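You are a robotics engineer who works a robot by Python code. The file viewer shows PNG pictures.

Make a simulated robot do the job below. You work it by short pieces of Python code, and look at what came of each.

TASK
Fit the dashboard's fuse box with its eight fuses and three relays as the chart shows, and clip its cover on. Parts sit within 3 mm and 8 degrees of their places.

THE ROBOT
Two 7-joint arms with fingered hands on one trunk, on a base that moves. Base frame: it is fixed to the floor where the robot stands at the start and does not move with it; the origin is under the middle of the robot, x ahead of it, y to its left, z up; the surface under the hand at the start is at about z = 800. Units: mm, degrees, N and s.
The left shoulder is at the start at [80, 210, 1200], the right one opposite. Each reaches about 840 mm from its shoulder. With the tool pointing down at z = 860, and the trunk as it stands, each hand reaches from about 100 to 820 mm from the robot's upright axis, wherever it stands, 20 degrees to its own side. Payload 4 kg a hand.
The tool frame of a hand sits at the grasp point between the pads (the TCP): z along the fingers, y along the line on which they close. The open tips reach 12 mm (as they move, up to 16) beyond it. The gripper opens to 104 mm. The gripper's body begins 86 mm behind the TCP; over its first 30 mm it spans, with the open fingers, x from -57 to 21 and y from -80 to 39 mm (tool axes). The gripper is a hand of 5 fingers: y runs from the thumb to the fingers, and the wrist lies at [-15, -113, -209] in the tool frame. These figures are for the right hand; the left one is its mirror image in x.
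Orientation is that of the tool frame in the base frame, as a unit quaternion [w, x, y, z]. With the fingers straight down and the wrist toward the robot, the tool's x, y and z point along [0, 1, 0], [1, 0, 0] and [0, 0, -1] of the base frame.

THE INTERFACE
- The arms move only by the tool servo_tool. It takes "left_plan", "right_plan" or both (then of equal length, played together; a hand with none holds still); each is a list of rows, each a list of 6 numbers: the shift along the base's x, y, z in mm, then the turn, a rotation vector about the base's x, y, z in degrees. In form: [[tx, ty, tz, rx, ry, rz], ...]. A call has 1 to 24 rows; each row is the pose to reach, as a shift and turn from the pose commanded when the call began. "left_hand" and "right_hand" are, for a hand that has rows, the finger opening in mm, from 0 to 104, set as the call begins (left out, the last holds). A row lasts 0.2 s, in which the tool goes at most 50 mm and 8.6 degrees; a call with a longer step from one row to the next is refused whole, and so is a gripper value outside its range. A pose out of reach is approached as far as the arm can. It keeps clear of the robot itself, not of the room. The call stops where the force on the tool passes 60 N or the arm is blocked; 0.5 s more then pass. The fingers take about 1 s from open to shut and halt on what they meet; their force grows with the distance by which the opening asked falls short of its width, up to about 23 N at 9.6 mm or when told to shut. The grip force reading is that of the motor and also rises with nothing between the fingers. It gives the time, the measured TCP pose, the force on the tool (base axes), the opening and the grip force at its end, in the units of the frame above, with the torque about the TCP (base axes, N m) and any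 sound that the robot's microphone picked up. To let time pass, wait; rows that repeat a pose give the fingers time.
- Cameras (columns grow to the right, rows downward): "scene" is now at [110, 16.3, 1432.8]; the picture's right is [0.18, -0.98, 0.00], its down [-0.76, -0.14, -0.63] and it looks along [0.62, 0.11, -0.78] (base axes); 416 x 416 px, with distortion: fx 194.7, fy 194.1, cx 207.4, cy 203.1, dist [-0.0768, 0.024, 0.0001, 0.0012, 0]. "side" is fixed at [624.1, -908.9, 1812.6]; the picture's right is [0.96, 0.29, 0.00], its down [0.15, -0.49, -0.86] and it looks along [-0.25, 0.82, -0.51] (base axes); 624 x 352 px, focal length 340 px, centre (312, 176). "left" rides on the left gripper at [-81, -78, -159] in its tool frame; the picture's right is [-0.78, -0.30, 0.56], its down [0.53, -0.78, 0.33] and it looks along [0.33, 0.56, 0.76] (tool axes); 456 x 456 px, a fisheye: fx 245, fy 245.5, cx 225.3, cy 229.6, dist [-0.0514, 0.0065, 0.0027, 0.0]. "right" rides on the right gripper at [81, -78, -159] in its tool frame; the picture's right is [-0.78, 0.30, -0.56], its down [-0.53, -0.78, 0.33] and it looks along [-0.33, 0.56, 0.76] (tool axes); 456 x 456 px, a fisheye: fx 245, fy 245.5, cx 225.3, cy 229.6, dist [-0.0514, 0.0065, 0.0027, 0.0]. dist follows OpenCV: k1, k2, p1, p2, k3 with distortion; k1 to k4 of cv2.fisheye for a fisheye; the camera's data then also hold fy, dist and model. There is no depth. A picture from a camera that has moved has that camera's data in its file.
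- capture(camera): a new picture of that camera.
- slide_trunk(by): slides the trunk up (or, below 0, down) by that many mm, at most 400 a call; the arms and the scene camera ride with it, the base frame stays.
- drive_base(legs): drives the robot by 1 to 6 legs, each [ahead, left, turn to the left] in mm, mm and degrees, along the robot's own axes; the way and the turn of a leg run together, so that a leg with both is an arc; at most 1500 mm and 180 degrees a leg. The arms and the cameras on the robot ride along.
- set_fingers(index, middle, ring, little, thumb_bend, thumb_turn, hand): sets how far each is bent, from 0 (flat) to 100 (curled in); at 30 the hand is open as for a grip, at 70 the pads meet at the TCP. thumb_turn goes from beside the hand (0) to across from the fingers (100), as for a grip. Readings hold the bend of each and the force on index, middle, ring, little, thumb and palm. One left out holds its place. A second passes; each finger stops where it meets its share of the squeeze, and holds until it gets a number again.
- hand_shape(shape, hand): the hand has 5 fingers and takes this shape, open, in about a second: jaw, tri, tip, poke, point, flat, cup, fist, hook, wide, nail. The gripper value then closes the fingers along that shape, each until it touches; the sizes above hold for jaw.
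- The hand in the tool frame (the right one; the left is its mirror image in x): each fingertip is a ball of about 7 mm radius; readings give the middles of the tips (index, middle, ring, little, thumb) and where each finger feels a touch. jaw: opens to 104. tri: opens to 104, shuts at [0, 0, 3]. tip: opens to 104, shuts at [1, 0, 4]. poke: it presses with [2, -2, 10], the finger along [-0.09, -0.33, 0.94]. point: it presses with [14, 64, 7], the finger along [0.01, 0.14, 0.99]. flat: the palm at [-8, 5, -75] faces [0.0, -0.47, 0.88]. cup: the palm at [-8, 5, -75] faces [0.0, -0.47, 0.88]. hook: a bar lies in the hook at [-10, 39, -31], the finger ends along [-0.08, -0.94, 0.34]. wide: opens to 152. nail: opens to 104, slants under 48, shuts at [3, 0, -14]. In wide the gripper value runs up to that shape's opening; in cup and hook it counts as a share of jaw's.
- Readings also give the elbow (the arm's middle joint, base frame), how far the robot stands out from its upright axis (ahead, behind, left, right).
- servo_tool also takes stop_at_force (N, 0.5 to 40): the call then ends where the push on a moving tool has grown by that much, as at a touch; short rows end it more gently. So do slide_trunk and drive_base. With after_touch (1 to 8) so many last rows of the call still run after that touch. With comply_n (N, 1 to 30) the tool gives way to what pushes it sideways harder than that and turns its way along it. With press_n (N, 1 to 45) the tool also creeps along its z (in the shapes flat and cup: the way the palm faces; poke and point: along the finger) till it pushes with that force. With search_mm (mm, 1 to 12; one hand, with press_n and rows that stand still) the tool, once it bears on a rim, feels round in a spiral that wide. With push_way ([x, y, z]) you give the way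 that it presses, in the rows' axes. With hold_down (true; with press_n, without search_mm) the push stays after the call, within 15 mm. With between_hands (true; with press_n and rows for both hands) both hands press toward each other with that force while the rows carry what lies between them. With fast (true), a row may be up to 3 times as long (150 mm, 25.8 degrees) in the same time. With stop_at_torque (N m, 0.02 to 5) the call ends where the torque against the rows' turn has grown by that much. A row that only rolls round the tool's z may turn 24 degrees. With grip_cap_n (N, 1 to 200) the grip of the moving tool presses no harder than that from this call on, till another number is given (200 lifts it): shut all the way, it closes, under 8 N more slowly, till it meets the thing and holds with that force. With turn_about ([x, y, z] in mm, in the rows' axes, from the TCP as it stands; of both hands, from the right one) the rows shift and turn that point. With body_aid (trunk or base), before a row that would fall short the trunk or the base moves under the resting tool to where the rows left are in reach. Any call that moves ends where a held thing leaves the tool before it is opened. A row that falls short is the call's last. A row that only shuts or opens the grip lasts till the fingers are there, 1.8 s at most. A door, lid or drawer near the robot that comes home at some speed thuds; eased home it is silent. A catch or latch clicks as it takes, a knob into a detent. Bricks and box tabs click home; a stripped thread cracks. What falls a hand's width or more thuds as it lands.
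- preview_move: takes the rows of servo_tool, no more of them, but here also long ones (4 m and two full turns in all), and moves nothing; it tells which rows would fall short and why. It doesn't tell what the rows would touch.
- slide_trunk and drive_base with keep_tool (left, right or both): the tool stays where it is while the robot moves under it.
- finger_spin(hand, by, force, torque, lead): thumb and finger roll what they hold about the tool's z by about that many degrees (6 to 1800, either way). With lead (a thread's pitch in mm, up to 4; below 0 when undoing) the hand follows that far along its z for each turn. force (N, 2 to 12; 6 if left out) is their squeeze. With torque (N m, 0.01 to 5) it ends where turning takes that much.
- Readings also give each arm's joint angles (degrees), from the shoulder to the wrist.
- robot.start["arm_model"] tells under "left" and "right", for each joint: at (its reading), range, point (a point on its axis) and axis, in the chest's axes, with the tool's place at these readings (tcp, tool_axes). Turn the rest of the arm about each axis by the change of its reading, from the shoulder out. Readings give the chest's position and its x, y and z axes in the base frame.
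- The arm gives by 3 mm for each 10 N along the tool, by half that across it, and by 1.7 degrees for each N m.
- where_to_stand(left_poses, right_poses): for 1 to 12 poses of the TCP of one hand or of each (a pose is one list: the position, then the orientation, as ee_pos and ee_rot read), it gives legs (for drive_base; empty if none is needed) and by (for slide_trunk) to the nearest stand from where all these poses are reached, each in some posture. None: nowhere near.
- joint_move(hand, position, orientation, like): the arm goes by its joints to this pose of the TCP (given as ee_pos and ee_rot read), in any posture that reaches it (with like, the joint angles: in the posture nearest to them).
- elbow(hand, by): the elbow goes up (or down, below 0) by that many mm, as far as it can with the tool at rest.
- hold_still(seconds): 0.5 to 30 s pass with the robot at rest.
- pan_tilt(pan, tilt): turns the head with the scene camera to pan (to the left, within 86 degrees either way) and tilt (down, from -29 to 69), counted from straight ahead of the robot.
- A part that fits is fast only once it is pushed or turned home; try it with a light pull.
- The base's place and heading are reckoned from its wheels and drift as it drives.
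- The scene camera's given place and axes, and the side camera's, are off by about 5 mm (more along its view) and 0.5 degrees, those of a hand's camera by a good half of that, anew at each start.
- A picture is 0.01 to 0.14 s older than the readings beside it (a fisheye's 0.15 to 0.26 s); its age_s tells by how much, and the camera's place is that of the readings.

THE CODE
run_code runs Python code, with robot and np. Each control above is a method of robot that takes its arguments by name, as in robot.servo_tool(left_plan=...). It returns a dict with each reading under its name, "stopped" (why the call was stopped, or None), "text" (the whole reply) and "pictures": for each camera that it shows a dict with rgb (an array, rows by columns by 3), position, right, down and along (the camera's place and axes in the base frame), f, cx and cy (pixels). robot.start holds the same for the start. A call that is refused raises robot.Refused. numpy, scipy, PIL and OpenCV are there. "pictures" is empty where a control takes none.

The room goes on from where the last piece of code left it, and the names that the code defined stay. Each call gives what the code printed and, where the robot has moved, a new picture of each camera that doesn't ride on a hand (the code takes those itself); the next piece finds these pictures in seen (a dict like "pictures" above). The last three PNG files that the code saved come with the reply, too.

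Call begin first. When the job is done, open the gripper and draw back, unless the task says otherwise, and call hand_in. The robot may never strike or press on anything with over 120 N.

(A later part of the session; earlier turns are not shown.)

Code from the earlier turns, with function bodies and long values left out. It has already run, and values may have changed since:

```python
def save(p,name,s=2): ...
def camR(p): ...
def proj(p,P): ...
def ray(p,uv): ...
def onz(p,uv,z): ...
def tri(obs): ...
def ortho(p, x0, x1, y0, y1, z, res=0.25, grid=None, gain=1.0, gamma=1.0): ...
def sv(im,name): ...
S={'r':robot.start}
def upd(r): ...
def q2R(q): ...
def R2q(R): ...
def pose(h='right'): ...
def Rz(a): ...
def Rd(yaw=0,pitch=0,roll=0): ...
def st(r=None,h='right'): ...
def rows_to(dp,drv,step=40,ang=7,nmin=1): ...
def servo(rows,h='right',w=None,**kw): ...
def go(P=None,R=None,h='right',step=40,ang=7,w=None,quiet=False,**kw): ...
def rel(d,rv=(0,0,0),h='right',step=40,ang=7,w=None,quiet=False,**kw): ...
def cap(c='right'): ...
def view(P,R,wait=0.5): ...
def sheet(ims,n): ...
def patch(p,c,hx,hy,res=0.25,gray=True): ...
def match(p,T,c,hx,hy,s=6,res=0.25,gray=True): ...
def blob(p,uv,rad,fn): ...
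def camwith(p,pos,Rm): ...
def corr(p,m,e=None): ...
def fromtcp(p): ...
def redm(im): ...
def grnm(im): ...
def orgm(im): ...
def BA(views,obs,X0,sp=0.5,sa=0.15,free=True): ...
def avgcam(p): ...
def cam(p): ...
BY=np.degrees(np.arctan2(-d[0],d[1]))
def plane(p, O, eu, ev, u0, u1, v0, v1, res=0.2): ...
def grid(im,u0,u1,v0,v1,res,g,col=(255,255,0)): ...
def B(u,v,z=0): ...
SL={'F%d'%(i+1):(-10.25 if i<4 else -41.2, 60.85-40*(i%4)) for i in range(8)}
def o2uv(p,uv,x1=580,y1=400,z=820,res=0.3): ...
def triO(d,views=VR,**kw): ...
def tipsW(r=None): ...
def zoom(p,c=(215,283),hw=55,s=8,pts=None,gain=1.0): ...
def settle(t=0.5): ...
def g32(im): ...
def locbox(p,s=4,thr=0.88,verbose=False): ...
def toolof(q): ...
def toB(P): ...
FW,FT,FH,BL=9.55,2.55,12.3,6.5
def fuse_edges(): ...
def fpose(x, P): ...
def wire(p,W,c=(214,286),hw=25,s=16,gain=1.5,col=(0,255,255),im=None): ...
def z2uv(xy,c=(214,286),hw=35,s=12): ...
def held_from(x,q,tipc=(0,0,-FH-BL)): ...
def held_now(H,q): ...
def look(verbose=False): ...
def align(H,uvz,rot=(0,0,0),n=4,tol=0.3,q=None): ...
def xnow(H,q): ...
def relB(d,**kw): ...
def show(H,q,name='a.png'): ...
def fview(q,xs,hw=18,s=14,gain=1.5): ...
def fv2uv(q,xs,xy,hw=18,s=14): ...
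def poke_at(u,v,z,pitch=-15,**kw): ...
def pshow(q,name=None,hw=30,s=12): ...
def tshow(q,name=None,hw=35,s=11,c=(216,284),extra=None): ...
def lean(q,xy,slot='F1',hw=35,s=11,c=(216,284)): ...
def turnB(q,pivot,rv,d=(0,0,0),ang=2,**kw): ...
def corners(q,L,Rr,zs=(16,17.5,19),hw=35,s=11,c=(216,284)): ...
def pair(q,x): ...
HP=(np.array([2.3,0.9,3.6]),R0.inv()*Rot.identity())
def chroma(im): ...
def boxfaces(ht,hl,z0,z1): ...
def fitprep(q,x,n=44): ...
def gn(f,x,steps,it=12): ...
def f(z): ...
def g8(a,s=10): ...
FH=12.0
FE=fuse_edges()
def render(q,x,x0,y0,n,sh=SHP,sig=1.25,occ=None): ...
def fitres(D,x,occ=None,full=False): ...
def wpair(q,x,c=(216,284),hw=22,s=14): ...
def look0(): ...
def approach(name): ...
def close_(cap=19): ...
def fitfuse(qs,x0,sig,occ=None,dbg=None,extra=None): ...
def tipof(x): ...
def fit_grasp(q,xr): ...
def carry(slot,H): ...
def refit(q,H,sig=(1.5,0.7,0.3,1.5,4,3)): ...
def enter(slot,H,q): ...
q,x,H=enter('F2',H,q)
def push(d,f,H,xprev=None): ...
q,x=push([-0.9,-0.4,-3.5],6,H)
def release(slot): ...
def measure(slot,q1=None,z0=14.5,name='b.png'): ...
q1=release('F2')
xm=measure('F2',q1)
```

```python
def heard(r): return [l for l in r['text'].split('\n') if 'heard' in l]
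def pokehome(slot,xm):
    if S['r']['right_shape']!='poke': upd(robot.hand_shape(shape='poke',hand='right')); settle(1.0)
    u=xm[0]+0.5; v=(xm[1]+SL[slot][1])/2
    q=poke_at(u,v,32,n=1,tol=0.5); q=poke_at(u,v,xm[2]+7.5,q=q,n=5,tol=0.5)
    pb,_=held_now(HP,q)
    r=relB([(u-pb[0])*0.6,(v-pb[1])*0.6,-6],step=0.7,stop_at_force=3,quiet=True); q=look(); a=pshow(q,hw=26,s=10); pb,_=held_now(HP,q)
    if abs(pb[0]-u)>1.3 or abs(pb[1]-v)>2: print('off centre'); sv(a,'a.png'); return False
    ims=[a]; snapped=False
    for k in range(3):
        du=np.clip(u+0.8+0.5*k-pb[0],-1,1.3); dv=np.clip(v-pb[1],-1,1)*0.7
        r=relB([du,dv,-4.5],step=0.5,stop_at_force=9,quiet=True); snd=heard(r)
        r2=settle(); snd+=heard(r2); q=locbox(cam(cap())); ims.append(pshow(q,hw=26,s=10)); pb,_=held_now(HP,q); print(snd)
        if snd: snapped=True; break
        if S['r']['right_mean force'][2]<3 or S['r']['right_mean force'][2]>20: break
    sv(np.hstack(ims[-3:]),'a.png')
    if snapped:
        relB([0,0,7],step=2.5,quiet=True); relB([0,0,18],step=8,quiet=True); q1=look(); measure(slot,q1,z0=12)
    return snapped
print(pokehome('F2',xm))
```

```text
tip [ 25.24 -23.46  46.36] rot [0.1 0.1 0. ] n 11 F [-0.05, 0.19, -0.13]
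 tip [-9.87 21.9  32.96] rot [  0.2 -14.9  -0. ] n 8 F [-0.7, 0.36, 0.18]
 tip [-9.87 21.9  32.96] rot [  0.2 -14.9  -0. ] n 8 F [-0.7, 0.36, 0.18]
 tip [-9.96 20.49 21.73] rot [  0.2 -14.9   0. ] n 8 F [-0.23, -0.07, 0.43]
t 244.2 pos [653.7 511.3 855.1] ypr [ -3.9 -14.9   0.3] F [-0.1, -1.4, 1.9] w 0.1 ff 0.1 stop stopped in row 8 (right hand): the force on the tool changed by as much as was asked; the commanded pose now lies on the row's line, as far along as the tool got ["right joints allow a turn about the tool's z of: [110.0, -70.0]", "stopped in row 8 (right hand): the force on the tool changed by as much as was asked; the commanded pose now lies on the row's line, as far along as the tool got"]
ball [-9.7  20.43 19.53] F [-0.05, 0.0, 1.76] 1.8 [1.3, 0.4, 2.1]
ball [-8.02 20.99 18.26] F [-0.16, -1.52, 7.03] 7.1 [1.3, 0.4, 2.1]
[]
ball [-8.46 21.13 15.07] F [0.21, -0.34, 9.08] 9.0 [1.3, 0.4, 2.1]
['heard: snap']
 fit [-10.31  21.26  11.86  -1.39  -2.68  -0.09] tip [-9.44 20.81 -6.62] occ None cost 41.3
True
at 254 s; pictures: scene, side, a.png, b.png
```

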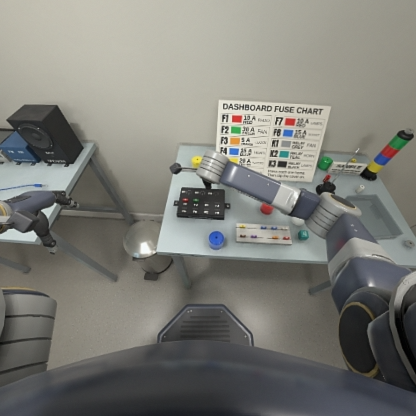

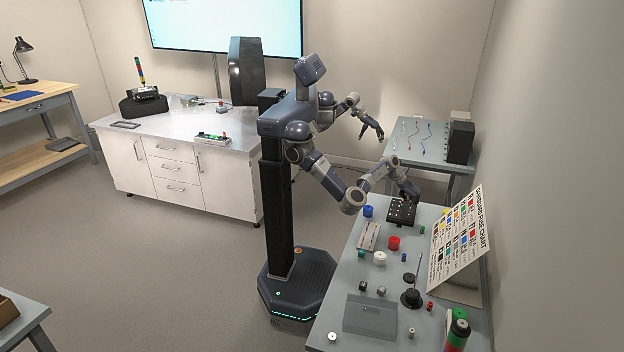

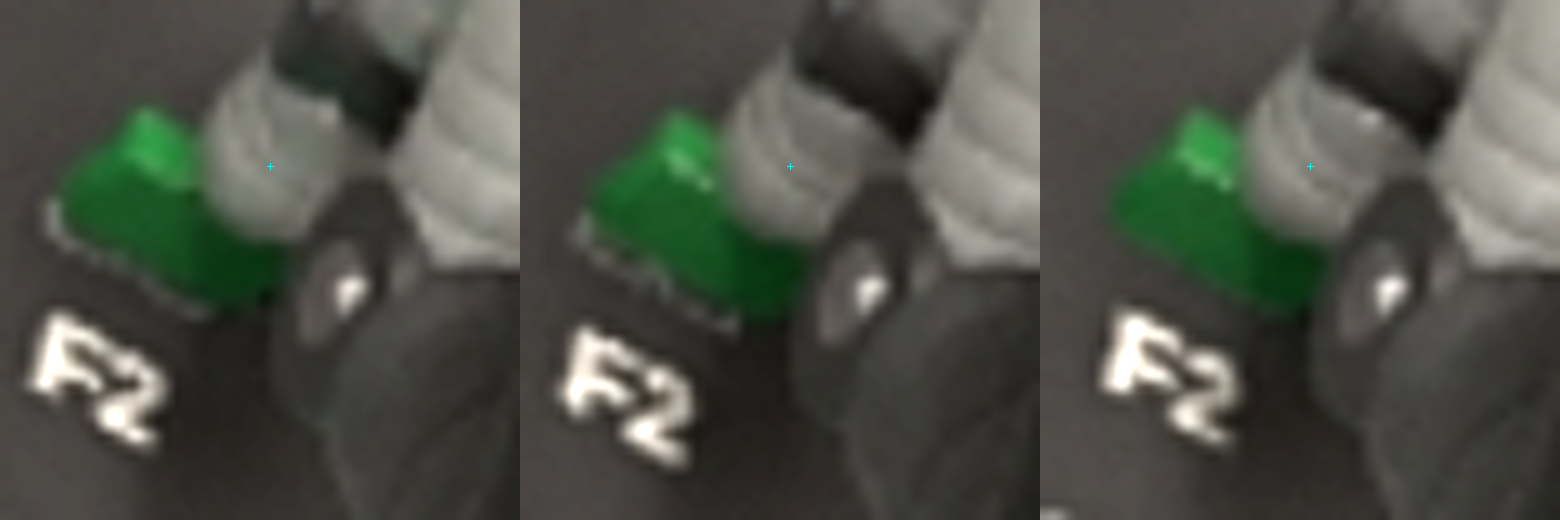

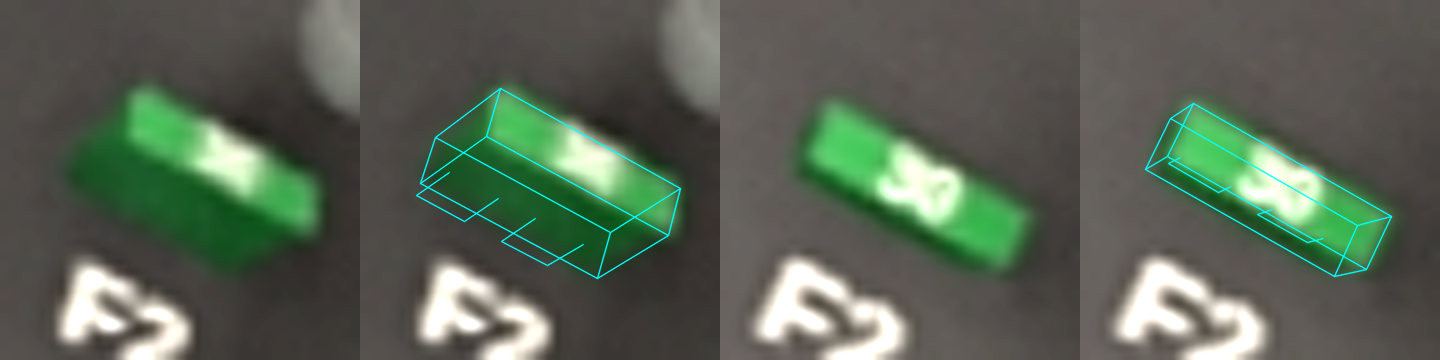

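```python
GOFF=np.array([-2.4,0.0,1.5])
def fetch(name,slot):
    q,xr=approach(name); a=wpair(q,xr,hw=28,s=11)
    T,_=toolof(q); e=xr[:3]+GOFF-toB(T)
    if abs(e[0])>1.2 or abs(e[1])>1.5 or abs(e[2])>1.5: sv(a,'a.png'); raise Exception('not aligned')
    if S['r']['right_mean force'][2]>1.2: relB([0,0,0.7],quiet=True)
    q=close_()
    x=fit_grasp(q,xr); H=held_from(x,q,(0,0,-FH-BL)); b=wpair(q,x)
    if min(np.array(S['r']['right_finger forces'])[[0,4]])<10: sv(np.vstack([a,b]),'a.png'); raise Exception('weak grip')
    q,x,H=carry(slot,H); sv(np.vstack([a,b,wpair(q,x)]),'a.png'); return q,x,H
q,x,H=fetch('5','F3'); st()
```

```text
fit [-135.44 -261.56   -4.56    0.      0.      0.  ] tip [-135.44 -261.56  -23.06] occ [-3.6 10.2] cost 49.1
  err [ -0.6    1.14 -16.14] w 15.5
 fit [-135.09 -261.63   -4.56    0.      0.      0.  ] tip [-135.09 -261.63  -23.06] occ [-4.6 10.2] cost 47.7
  err [-0.8   0.41  0.62] w 15.5
 fit [-134.27 -263.21   -4.56    0.      0.      0.  ] tip [-134.27 -263.21  -23.06] occ [-4.6 10.1] cost 52.9
  err [ 0.17 -1.48 -0.6 ] w 15.5
 fit [-134.19 -262.04   -4.56    0.      0.      0.  ] tip [-134.19 -262.04  -23.06] occ [-5. 11.] cost 49.5
  err [ 0.27 -0.63 -0.15] w 15.5
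closed w 0.2 ff 19.2 [17.4 15.2] F [2.49, 0.53, 0.08] [[1.4, 5.2, 3.8], [-0.9, -8.3, 1.7]]
 fit [-135.1  -261.64   -2.91   -5.59   -2.77    5.8 ] tip [-134.12 -263.39  -21.3 ] occ [1.7 3. ] cost 155.1
 exp [-1.030e+01 -1.929e+01  2.795e+01 -2.000e-02 -1.000e-02 -8.000e-02]
 fit [ -8.76 -19.49  27.79   0.54   4.72  -5.4 ] tip [-10.27 -19.25   9.35] occ [-0.8  1. ] cost 53.0
 H [-1.15 -0.24 18.33]
t 272.6 pos [650.9 473.4 858.8] ypr [-13.3  -3.8   5. ] F [0.3, 0.1, 0.1] w 0.6 ff 18.9 stop None
at 273 s; pictures: scene, side, a.png
```

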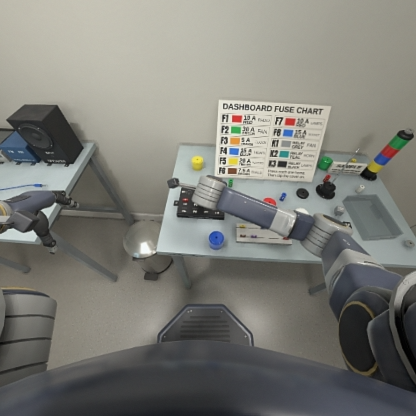

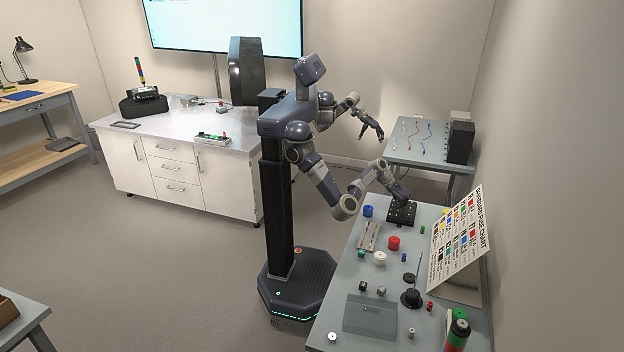

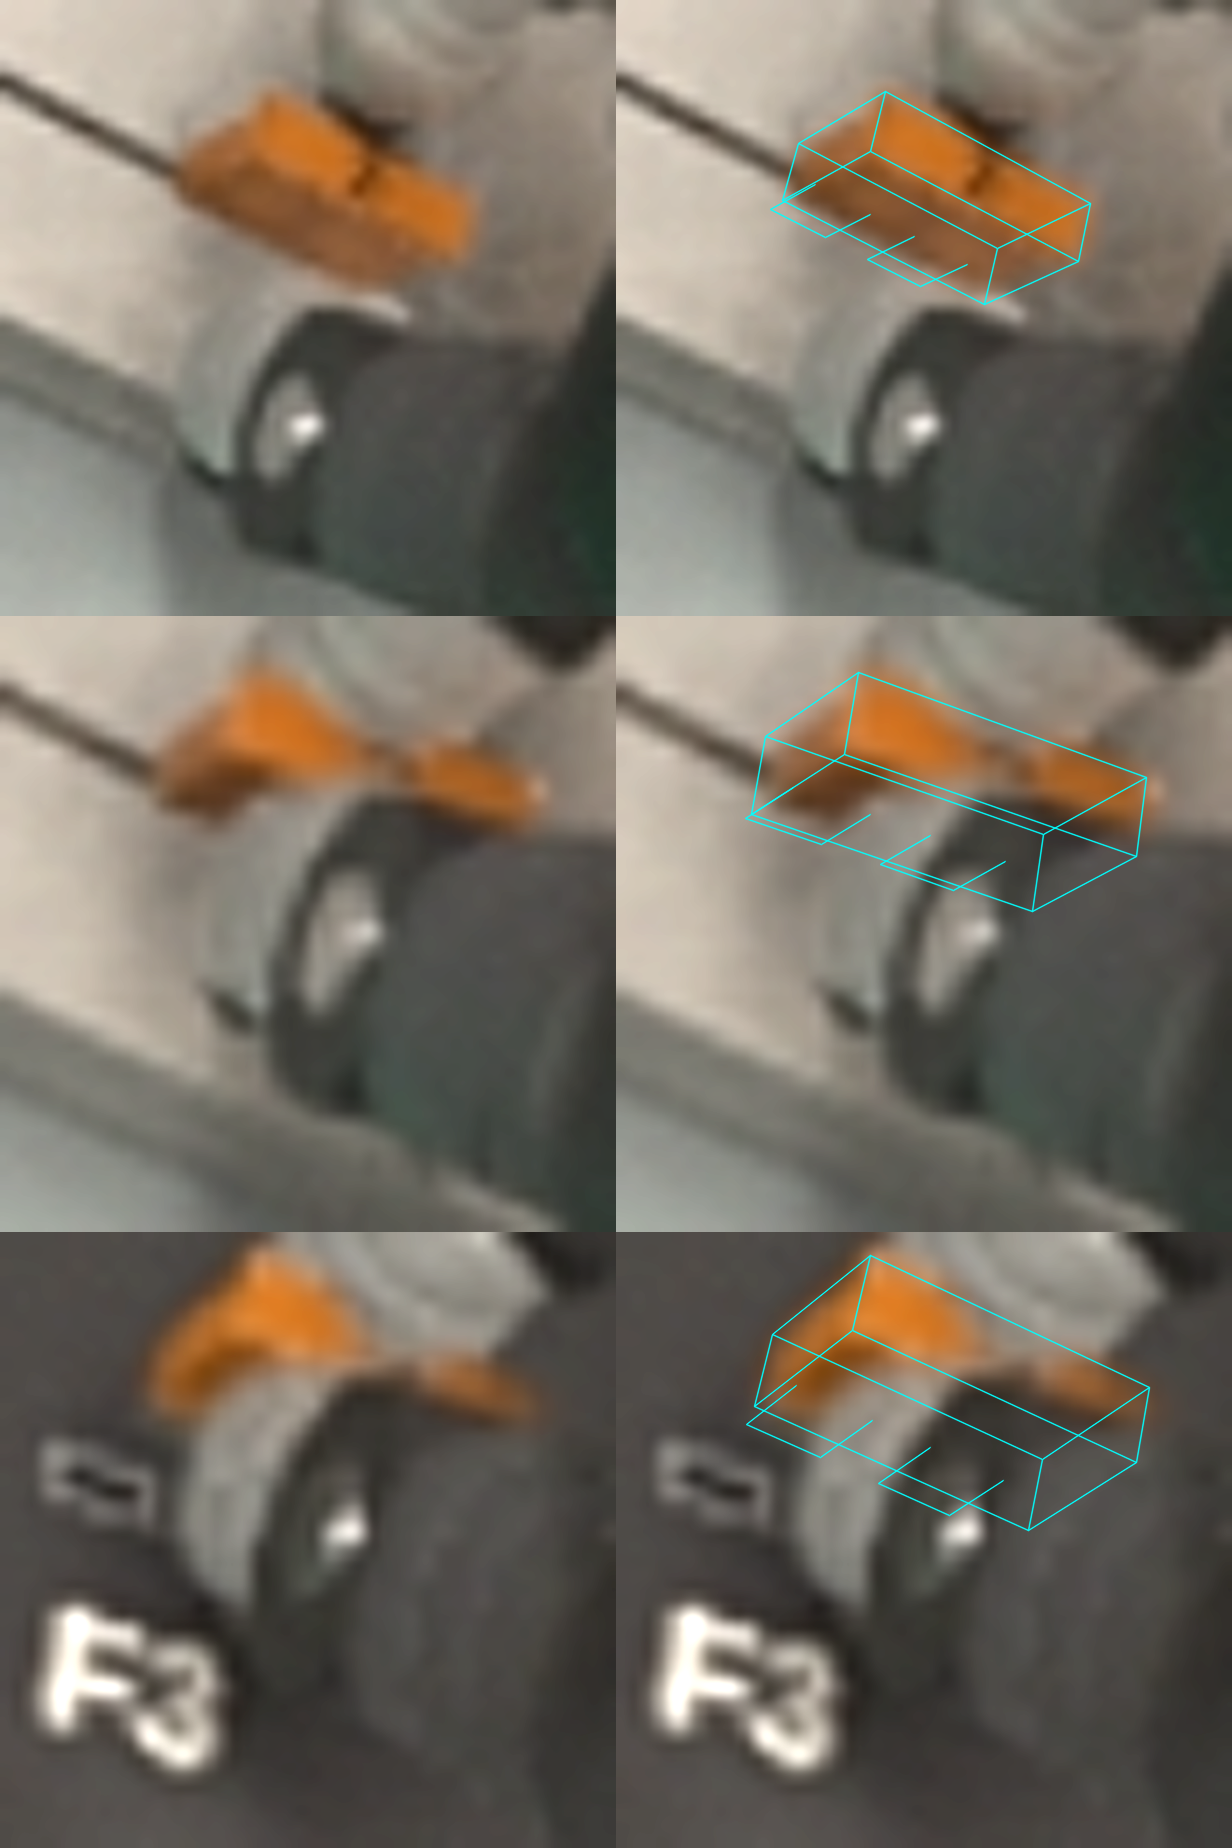

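```python
ims=[]
for ro in (0,3,5.5,8):
    x1=fitfuse(q,np.r_[x[:3],ro,x[4:]],[1.5,0.8,0.5,0,6,5],occ=[0,0]); ims.append(wire(q,fpose(x1,FE),(216,282),20,10,gain=1.4))
sv(np.hstack(ims),'a.png')
```

```text
fit [ -8.53 -19.69  27.31   0.     4.73  -6.15] tip [-10.05 -19.61   8.87] occ [-0.9  1. ] cost 48.3
 fit [ -9.03 -19.35  28.22   3.     6.1   -5.27] tip [-10.95 -18.29   9.85] occ [-0.8  0.9] cost 53.8
 fit [ -8.84 -19.49  28.03   5.5    6.58  -3.51] tip [-10.9  -17.66   9.74] occ [-0.7  1. ] cost 68.1
 fit [ -8.64 -19.63  27.82   8.     6.84  -1.61] tip [-10.8  -17.03   9.63] occ [-0.7  0.9] cost 90.9
at 273 s; pictures: a.png
```

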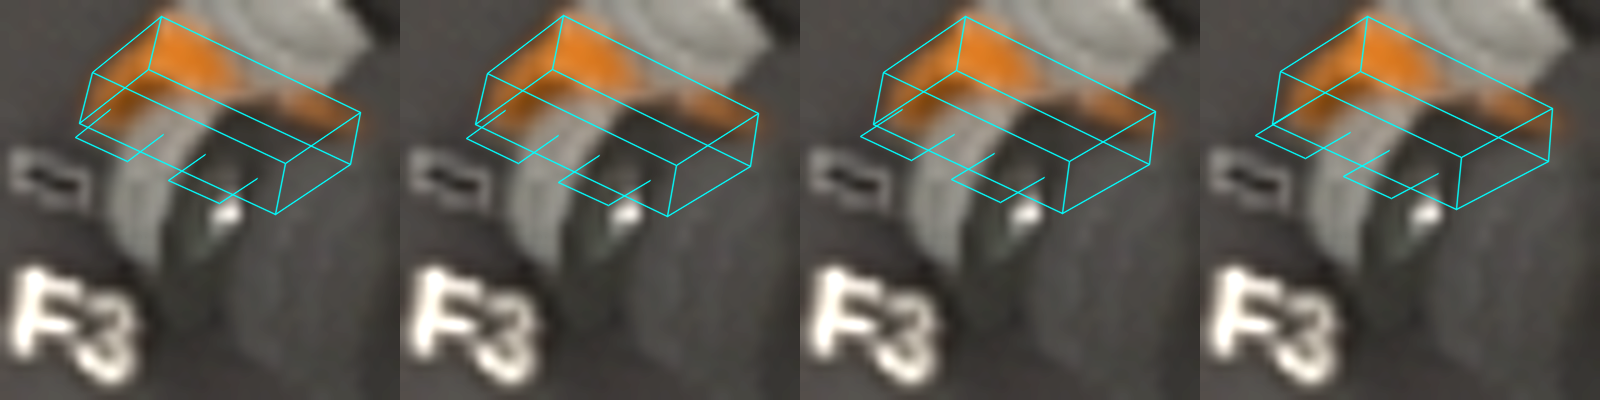

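```python
x=fitfuse(q,np.r_[x[:3],2.5,x[4:]],[1.5,0.8,0.4,1.2,6,5],occ=[0,0]); H=held_from(x,q,(0,0,-FH-BL))
def enter(slot,H,q,du=0.3,dv=0.0):
    tu,tv=SL[slot][0]+du,SL[slot][1]+dv
    q=align(H,(tu,tv,3.5),q=q,n=1); x,H=refit(q,H,(1.5,0.7,0.3,1.0,4,3))
    q=align(H,(tu,tv,1.4),q=q,n=4,tol=0.4)
    pb,_=held_now(H,q)
    r=relB([(tu-pb[0])*0.6,(tv-pb[1])*0.6,-3.0-pb[2]],step=0.5,stop_at_force=3,quiet=True)
    q=look(); pb,rb=held_now(H,q); print('in? tip',pb.round(2),rb.round(1),'F',S['r']['right_mean force'],np.array(S['r']['right_finger forces'])[[0,4]])
    x=fitfuse(q,xnow(H,q),(1.5,0.5,1,1.5,4,3),occ=[1,0])
    return q,x,H
q,x,H=enter('F3',H,q); sv(wpair(q,x),'a.png')
```

```text
fit [ -8.84 -19.51  27.76   1.31   5.27  -6.45] tip [-10.51 -18.99   9.34] occ [-0.8  1. ] cost 49.4
 tip [-10.51 -18.99   9.34] rot [ 1.3  5.3 -6.4] n 9 F [0.24, -0.07, -0.31]
 tip [-10.21 -19.52   3.24] rot [0.  0.2 0. ] n 8 F [-0.33, 0.1, -0.02]
 fit [-10.4  -19.36  22.11  -0.62   0.59  -0.09] tip [-10.59 -19.56   3.61] occ [-0.3  1.1] cost 58.2
 tip [-10.59 -19.56   3.61] rot [-0.6  0.6 -0.1] n 8 F [-0.33, 0.1, -0.02]
 tip [ -9.61 -19.14   2.33] rot [-0.6  0.6 -0.1] n 8 F [-0.13, -0.26, -0.15]
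in? tip [ -9.95 -19.41  -2.28] [-0.6  0.5 -0.1] F [1.04, -0.31, 1.72] [19.1 18.2]
 fit [ -9.99 -19.27  16.62  -1.34  -2.32   1.74] tip [ -9.24 -19.69  -1.86] occ [0.6 1.2] cost 58.2
at 278 s; pictures: scene, side, a.png
```

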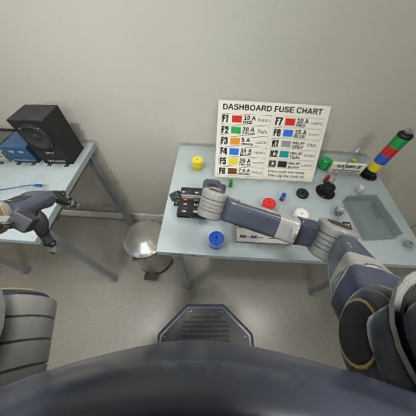

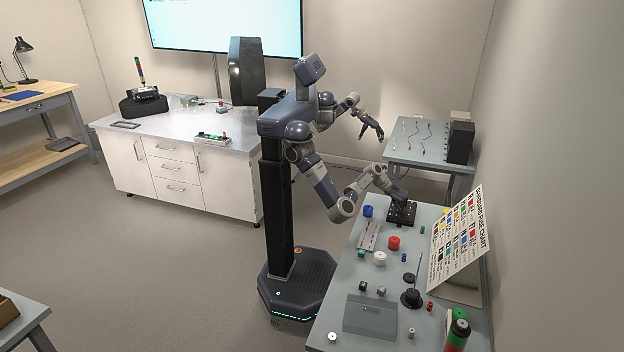

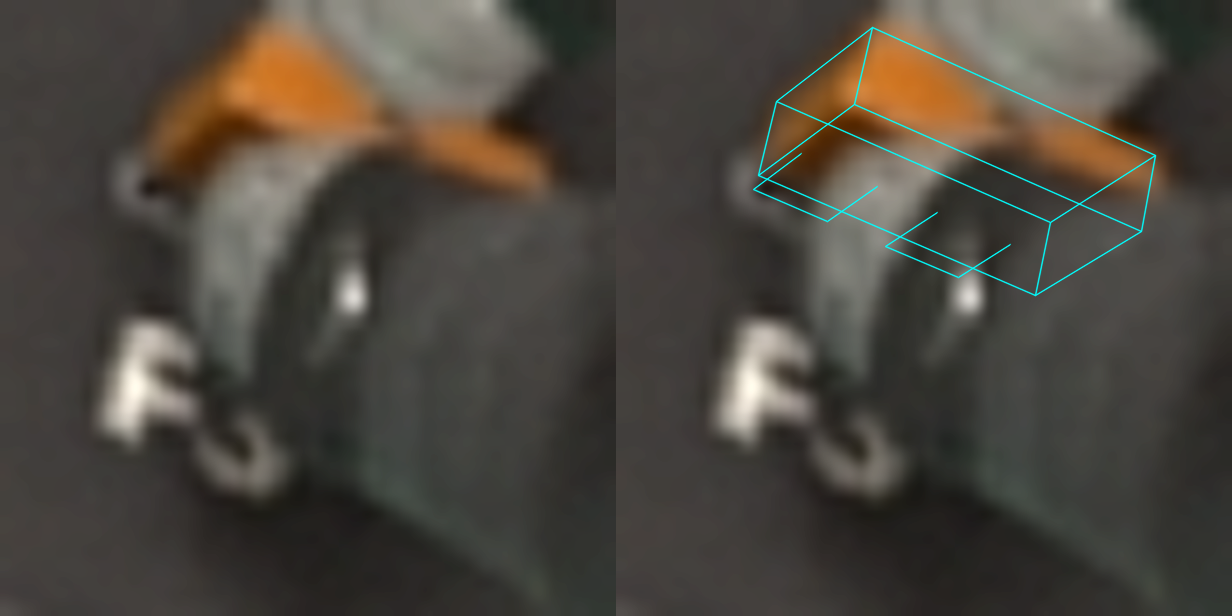

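```python
def deepen(slot,H,x):
    u,v=SL[slot]; ims=[]
    for k in range(4):
        F=S['r']['right_mean force']
        dz=-np.clip((15.5-F[2])*0.55,2,4.5)
        q,x=push([np.clip(u-x[0],-0.8,0.8)*0.8,np.clip(v-x[1],-0.8,0.8)*0.8,dz],9,H); ims.append(wpair(q,x,s=9)); F=S['r']['right_mean force']
        if abs(x[0]-u)>2.5 or abs(x[4])>9: sv(np.vstack(ims),'a.png'); raise Exception('leaning')
        if F[2]>13.3: break
    sv(np.vstack(ims),'a.png'); return q,x
q,x=deepen('F3',H,x)
if x[2]<16: q1=release('F3'); xm=measure('F3',q1)
```

```text
tip(rigid) [-10.16 -18.82  -4.57] TCP [-12.2 -19.2  13.3] F [1.11, 0.32, 6.58] [19.3 17.9] []
 fit [-11.66 -18.28  17.08  -1.04  -1.69   2.1 ] tip [-11.11 -18.61  -1.41] occ [1.3 1.3] cost 56.6
tip(rigid) [ -9.39 -18.83  -6.65] TCP [-11.4 -19.2  11.2] F [-1.06, -0.06, 10.8] [18.8 20. ] []
 fit [-10.17 -18.7   14.5   -2.06   0.04   2.2 ] tip [-10.17 -19.37  -3.99] occ [2.8 1.6] cost 78.1
tip(rigid) [ -9.58 -19.06  -6.95] TCP [-11.7 -19.5  10.9] F [-1.09, 0.18, 14.14] [19.7 24.7] []
 fit [-10.   -19.07  13.68  -1.15  -1.68   2.2 ] tip [ -9.46 -19.43  -4.81] occ [1.5 1.2] cost 69.3
F after unloading [0.4, 1.8, 5.6]
 fit [-10.37 -18.97  14.87  -0.54  -0.74  -0.27] tip [-10.13 -19.14  -3.63] occ None cost 48.1
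at 292 s; pictures: scene, side, a.png, b.png
```

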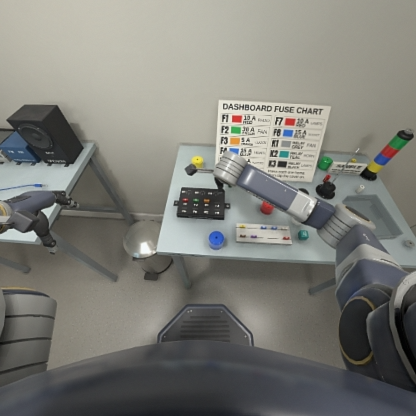

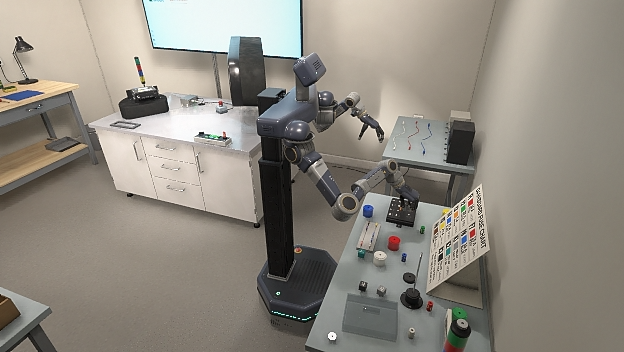

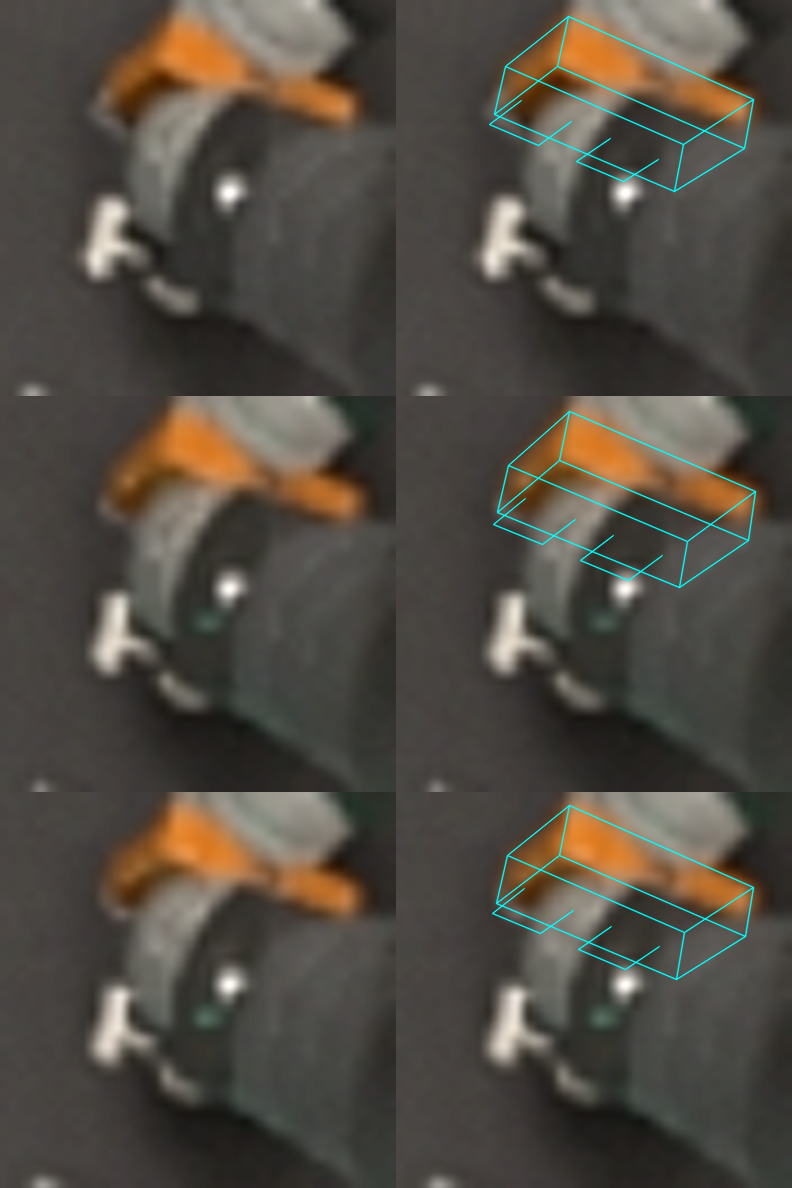

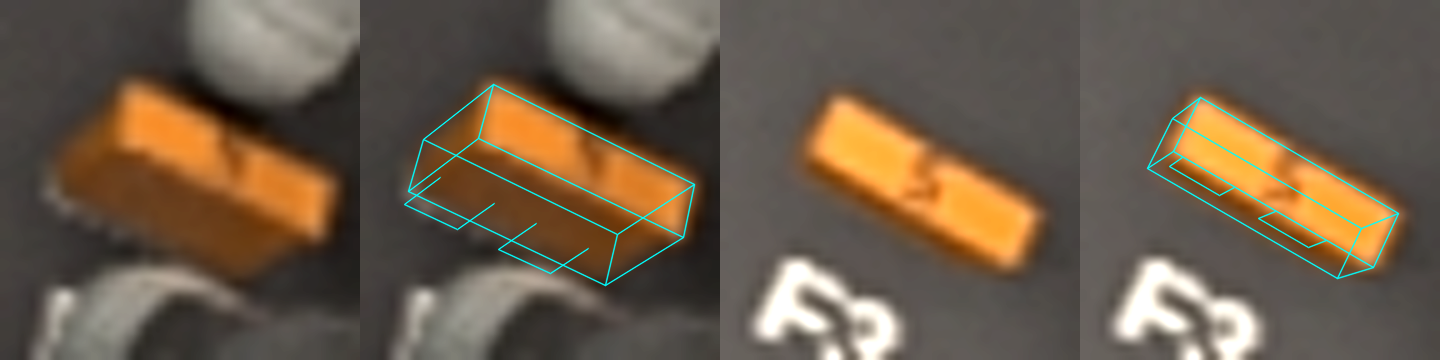

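```python
print(pokehome('F3',xm))
```

```text
tip [ 24.32 -63.5   46.6 ] rot [ 0.1 -0.3  0.1] n 11 F [-0.07, -0.14, 0.07]
 tip [-10.27 -16.47  32.34] rot [  0.1 -14.7   0.1] n 9 F [-0.14, 0.06, 0.13]
 tip [-10.27 -16.47  32.34] rot [  0.1 -14.7   0.1] n 9 F [-0.14, 0.06, 0.13]
 tip [-10.06 -19.77  22.43] rot [  0.2 -14.6   0. ] n 9 F [-0.01, 0.0, -0.07]
 tip [ -9.74 -19.4   22.54] rot [  0.1 -14.6   0. ] n 9 F [-0.35, -0.04, -0.29]
t 302.4 pos [650.3 471.9 854. ] ypr [ -3.8 -14.5   0.1] F [-1.2, 0.1, 1.5] w 0.3 ff 0.1 stop stopped in row 9 (right hand): the force on the tool changed by as much as was asked; the commanded pose now lies on the row's line, as far along as the tool got ["right joints allow a turn about the tool's z of: [60.0, -70.0]", "stopped in row 9 (right hand): the force on the tool changed by as much as was asked; the commanded pose now lies on the row's line, as far along as the tool got"]
ball [ -9.96 -19.1   18.76] F [-0.13, 0.32, 2.25] 2.4 [2.0, 0.1, 2.6]
ball [ -8.26 -18.29  17.59] F [-0.75, 0.08, 6.94] 6.3 [1.2, 0.6, 3.5]
[]
ball [ -7.39 -19.09  15.18] F [2.46, 0.59, 10.49] 14.6 [3.8, -7.7, 0.1]
['heard: snap']
 fit [-10.2  -18.34  12.49  -2.33  -1.4   -0.19] tip [ -9.75 -19.09  -5.99] occ None cost 29.9
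True
at 313 s; pictures: scene, side, a.png, b.png
```

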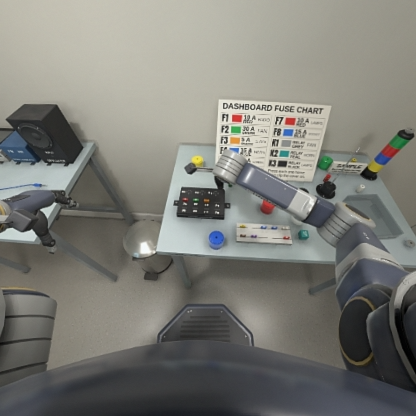

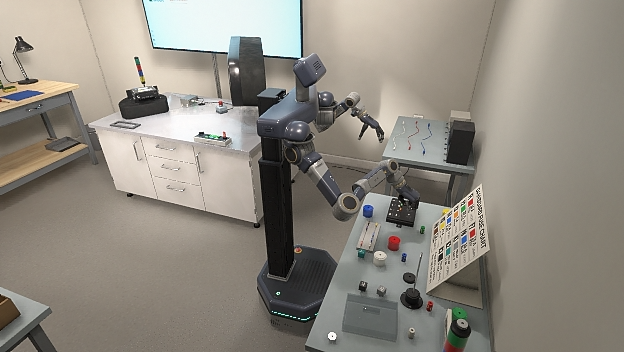

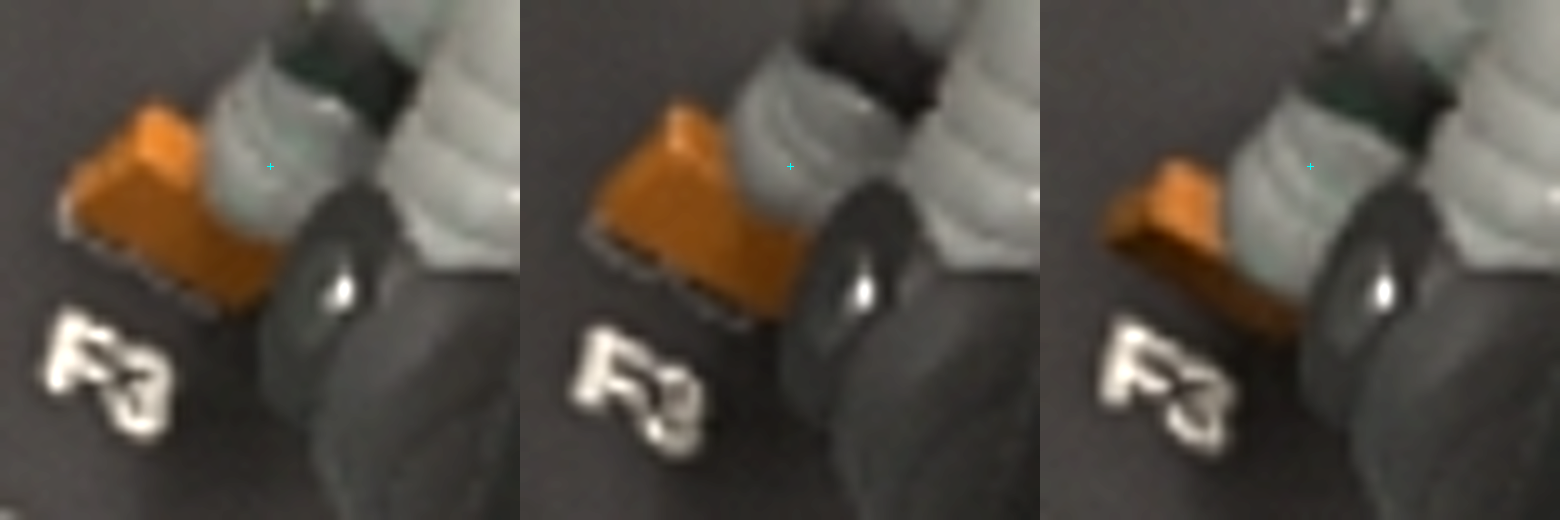

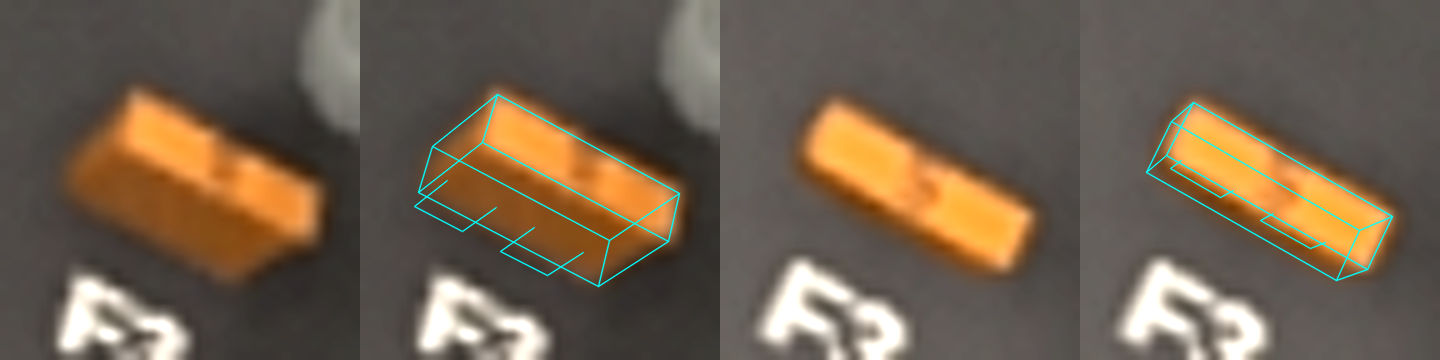

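```python
def poke_at(u,v,z,pitch=-19,**kw): return align(HP,(u,v,z),rot=(4,pitch,0),**kw)
def pokehome(slot,xm):
    if S['r']['right_shape']!='poke': upd(robot.hand_shape(shape='poke',hand='right')); settle(1.0)
    u=xm[0]+0.5; v=(xm[1]+SL[slot][1])/2-0.3
    q=poke_at(u,v,32,n=1,tol=0.5); q=poke_at(u,v,xm[2]+7.5,q=q,n=5,tol=0.5)
    pb,_=held_now(HP,q)
    r=relB([(u-pb[0])*0.6,(v-pb[1])*0.6,-6],step=0.7,stop_at_force=3,quiet=True); q=look(); a=pshow(q,hw=26,s=10); pb,_=held_now(HP,q)
    if abs(pb[0]-u)>1.3 or abs(pb[1]-v)>2: print('off centre'); sv(a,'a.png'); return False
    ims=[a]; snapped=False
    for k in range(5):
        du=np.clip(u+0.4-pb[0],-0.8,0.8)*0.7; dv=np.clip(v-pb[1],-1,1)*0.6
        r=relB([du,dv,-4.5 if k==0 else -2.8],step=0.5,stop_at_force=9,quiet=True); snd=heard(r)
        r2=settle(); snd+=heard(r2); q=locbox(cam(cap())); ims.append(pshow(q,hw=26,s=10)); pb,_=held_now(HP,q); print(snd)
        if snd: snapped=True; break
        if S['r']['right_mean force'][2]<3 or S['r']['right_mean force'][2]>18 or abs(S['r']['right_fingertips'][0][1]-0.5)>3: break
    sv(np.hstack(ims[-3:]),'a.png')
    if snapped:
        relB([0,0,7],step=2.5,quiet=True); relB([0,0,18],step=8,quiet=True); q1=look(); measure(slot,q1,z0=12)
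    return snapped
def fit_grasp(q,xr):
    return fitfuse(q,xr+[0,0,1.5,0,0,0],[2,0.7,0.8,1.0,6,5],occ=[1,0],extra=lambda x:(tipof(x)[0]-xr[0])/0.5)
q,x,H=fetch('15a','F4'); st()
```

```text
fit [ -98.79 -224.81   -4.56    0.      0.      0.  ] tip [ -98.79 -224.81  -23.06] occ [-4.8 10.7] cost 192.4
  err [  0.83  -2.13 -16.49] w 14.4
 fit [ -98.05 -225.69   -4.56    0.      0.      0.  ] tip [ -98.05 -225.69  -23.06] occ [-5. 11.] cost 104.8
  err [ 1.09  0.04 -0.94] w 14.4
 fit [ -99.25 -225.46   -4.56    0.      0.      0.  ] tip [ -99.25 -225.46  -23.06] occ [-5. 11.] cost 83.8
  err [-0.07  0.48  0.37] w 16.1
closed w 0.0 ff 18.8 [18.8 16.4] F [2.67, 0.21, 0.15] [[1.7, 6.1, 4.4], [-1.2, -7.3, 2.7]]
 fit [ -99.21 -226.05   -3.17   -2.5    -1.9     2.92] tip [ -98.57 -226.84  -21.65] occ [1.  1.8] cost 182.4
 exp [-9.380e+00 -5.995e+01  2.713e+01 -1.000e-01 -3.000e-01  1.000e-02]
 fit [ -8.95 -59.26  26.82   1.21   1.33  -2.97] tip [ -9.37 -58.86   8.33] occ [-1.3  1.1] cost 58.8
 H [ 0.66 -0.84 17.82]
t 328.7 pos [649.6 433.  857.3] ypr [-10.6  -5.2   2.4] F [-0.5, -0.3, -0.6] w 0.0 ff 19.0 stop None
at 329 s; pictures: scene, side, a.png
```

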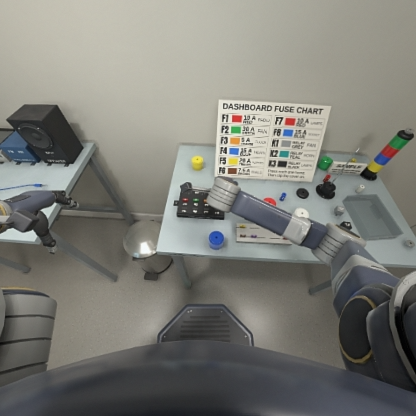

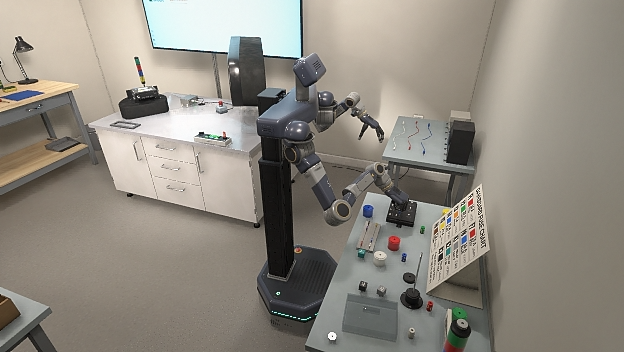

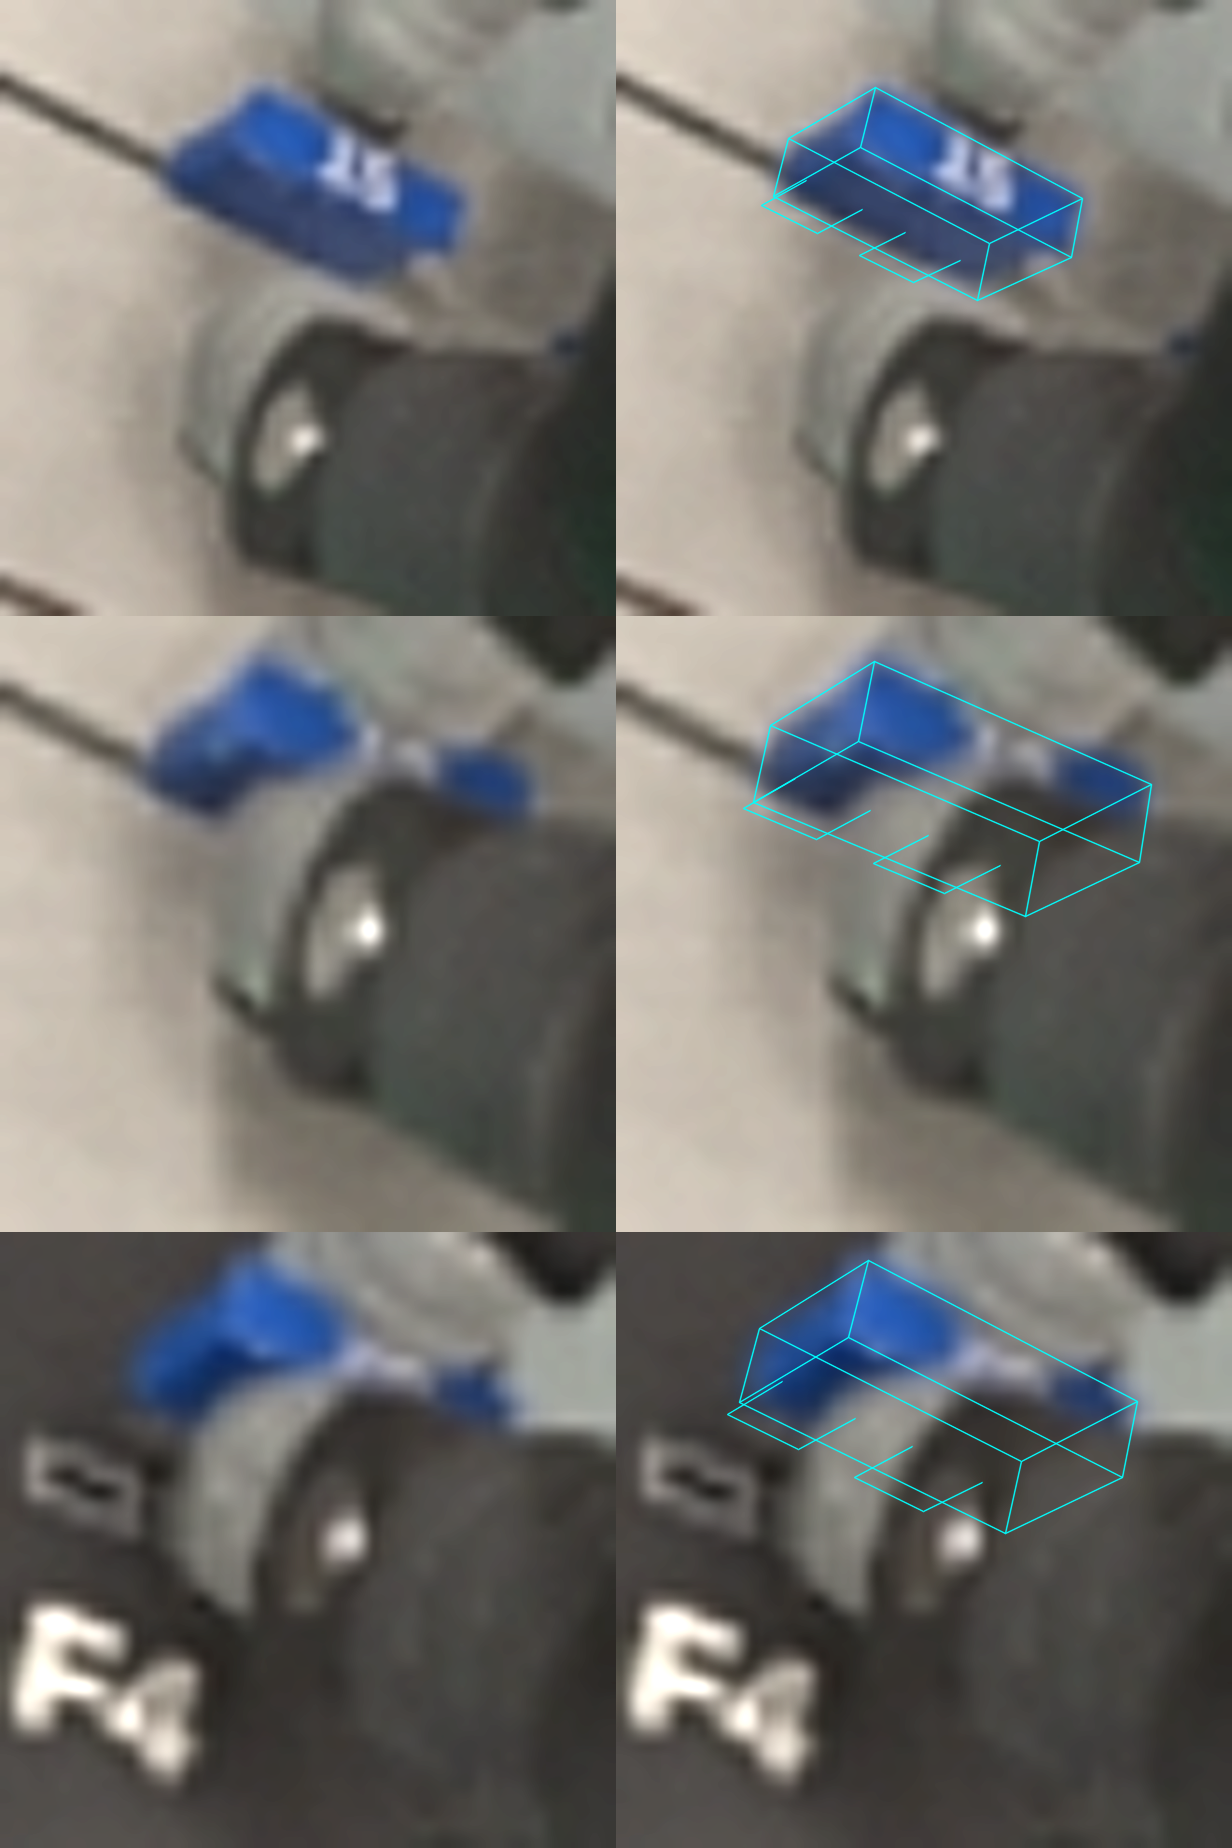

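```python
def insert(slot,H,q):
    q,x,H=enter(slot,H,q); sv(wpair(q,x),'c.png'); pb,_=held_now(H,q)
    if pb[2]>-1.5 or tipof(x)[2]>-0.6: print('not clearly in'); return q,x,H,None
    q,x=deepen(slot,H,x); xm=None
    if x[2]<16: q1=release(slot); xm=measure(slot,q1)
    return q,x,H,xm
q,x,H,xm=insert('F4',H,q)
```

```text
tip [ -9.37 -58.86   8.33] rot [ 1.2  1.3 -3. ] n 11 F [0.55, 0.14, 0.17]
 tip [-10.35 -58.83   3.93] rot [-0.1 -0.3 -0. ] n 10 F [-0.1, 0.26, 0.05]
 fit [-1.044e+01 -5.880e+01  2.249e+01 -2.200e-01  8.300e-01 -4.000e-02] tip [-10.71 -58.87   3.99] occ [-1.6  1. ] cost 56.4
 tip [-10.71 -58.87   3.99] rot [-0.2  0.8 -0. ] n 10 F [-0.1, 0.26, 0.05]
 tip [-10.44 -58.85   1.72] rot [-0.3  0.4 -0.1] n 11 F [0.01, -0.37, -0.29]
 tip [-10.41 -58.85   1.75] rot [-0.3  0.4 -0.1] n 11 F [0.18, -0.16, -0.14]
 tip [ -9.5  -59.07   1.18] rot [-0.3  0.4 -0.1] n 11 F [0.46, 0.21, 0.39]
 tip [ -9.52 -59.06   1.18] rot [-0.3  0.4 -0.1] n 11 F [0.53, 0.06, -0.13]
t 337.0 pos [649.4 434.  846.7] ypr [-7.4 -7.6  1.1] F [2.2, 0.5, 1.1] w 0.0 ff 18.7 stop stopped in row 9 (right hand): the force on the tool changed by as much as was asked; the commanded pose now lies on the row's line, as far along as the tool got ["right joints allow a turn about the tool's z of: [60.0, -220.0]", "stopped in row 9 (right hand): the force on the tool changed by as much as was asked; the commanded pose now lies on the row's line, as far along as the tool got"]
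in? tip [-10.04 -58.65  -1.85] [-0.2  0.4 -0.1] F [1.41, 0.01, -0.23] [19.  17.6]
 fit [ -9.69 -58.97  16.73  -2.64  -3.92   0.69] tip [ -8.42 -59.82  -1.71] occ [-0.   1.2] cost 54.2
tip(rigid) [ -9.86 -58.93  -3.38] TCP [-11.1 -59.8  14.3] F [0.74, 0.03, 5.54] [19.3 18.5] []
 fit [ -9.52 -59.34  15.66  -2.27  -2.71  -0.24] tip [ -8.65 -60.07  -2.8 ] occ [0.3 1.2] cost 56.3
tip(rigid) [-10.07 -59.19  -5.12] TCP [-11.4 -60.1  12.6] F [1.13, -1.15, 8.64] [20.  18.5] []
 fit [-1.029e+01 -5.958e+01  1.551e+01  1.000e-02 -2.030e+00  7.100e-01] tip [ -9.64 -59.57  -2.98] occ [0.  0.9] cost 62.6
tip(rigid) [-10.18 -58.61  -7.04] TCP [-11.6 -59.5  10.6] F [0.23, -1.21, 14.66] [20.6 24.3] []
 fit [-11.32 -57.7   15.58  -3.01  -1.86   0.1 ] tip [-10.72 -58.67  -2.89] occ [0.1 0.3] cost 65.5
F after unloading [0.1, -1.7, 6.2]
 fit [-10.29 -58.23  14.53  -2.32  -1.45   0.  ] tip [ -9.82 -58.98  -3.95] occ None cost 46.9
at 352 s; pictures: scene, side, c.png, a.png, b.png
```

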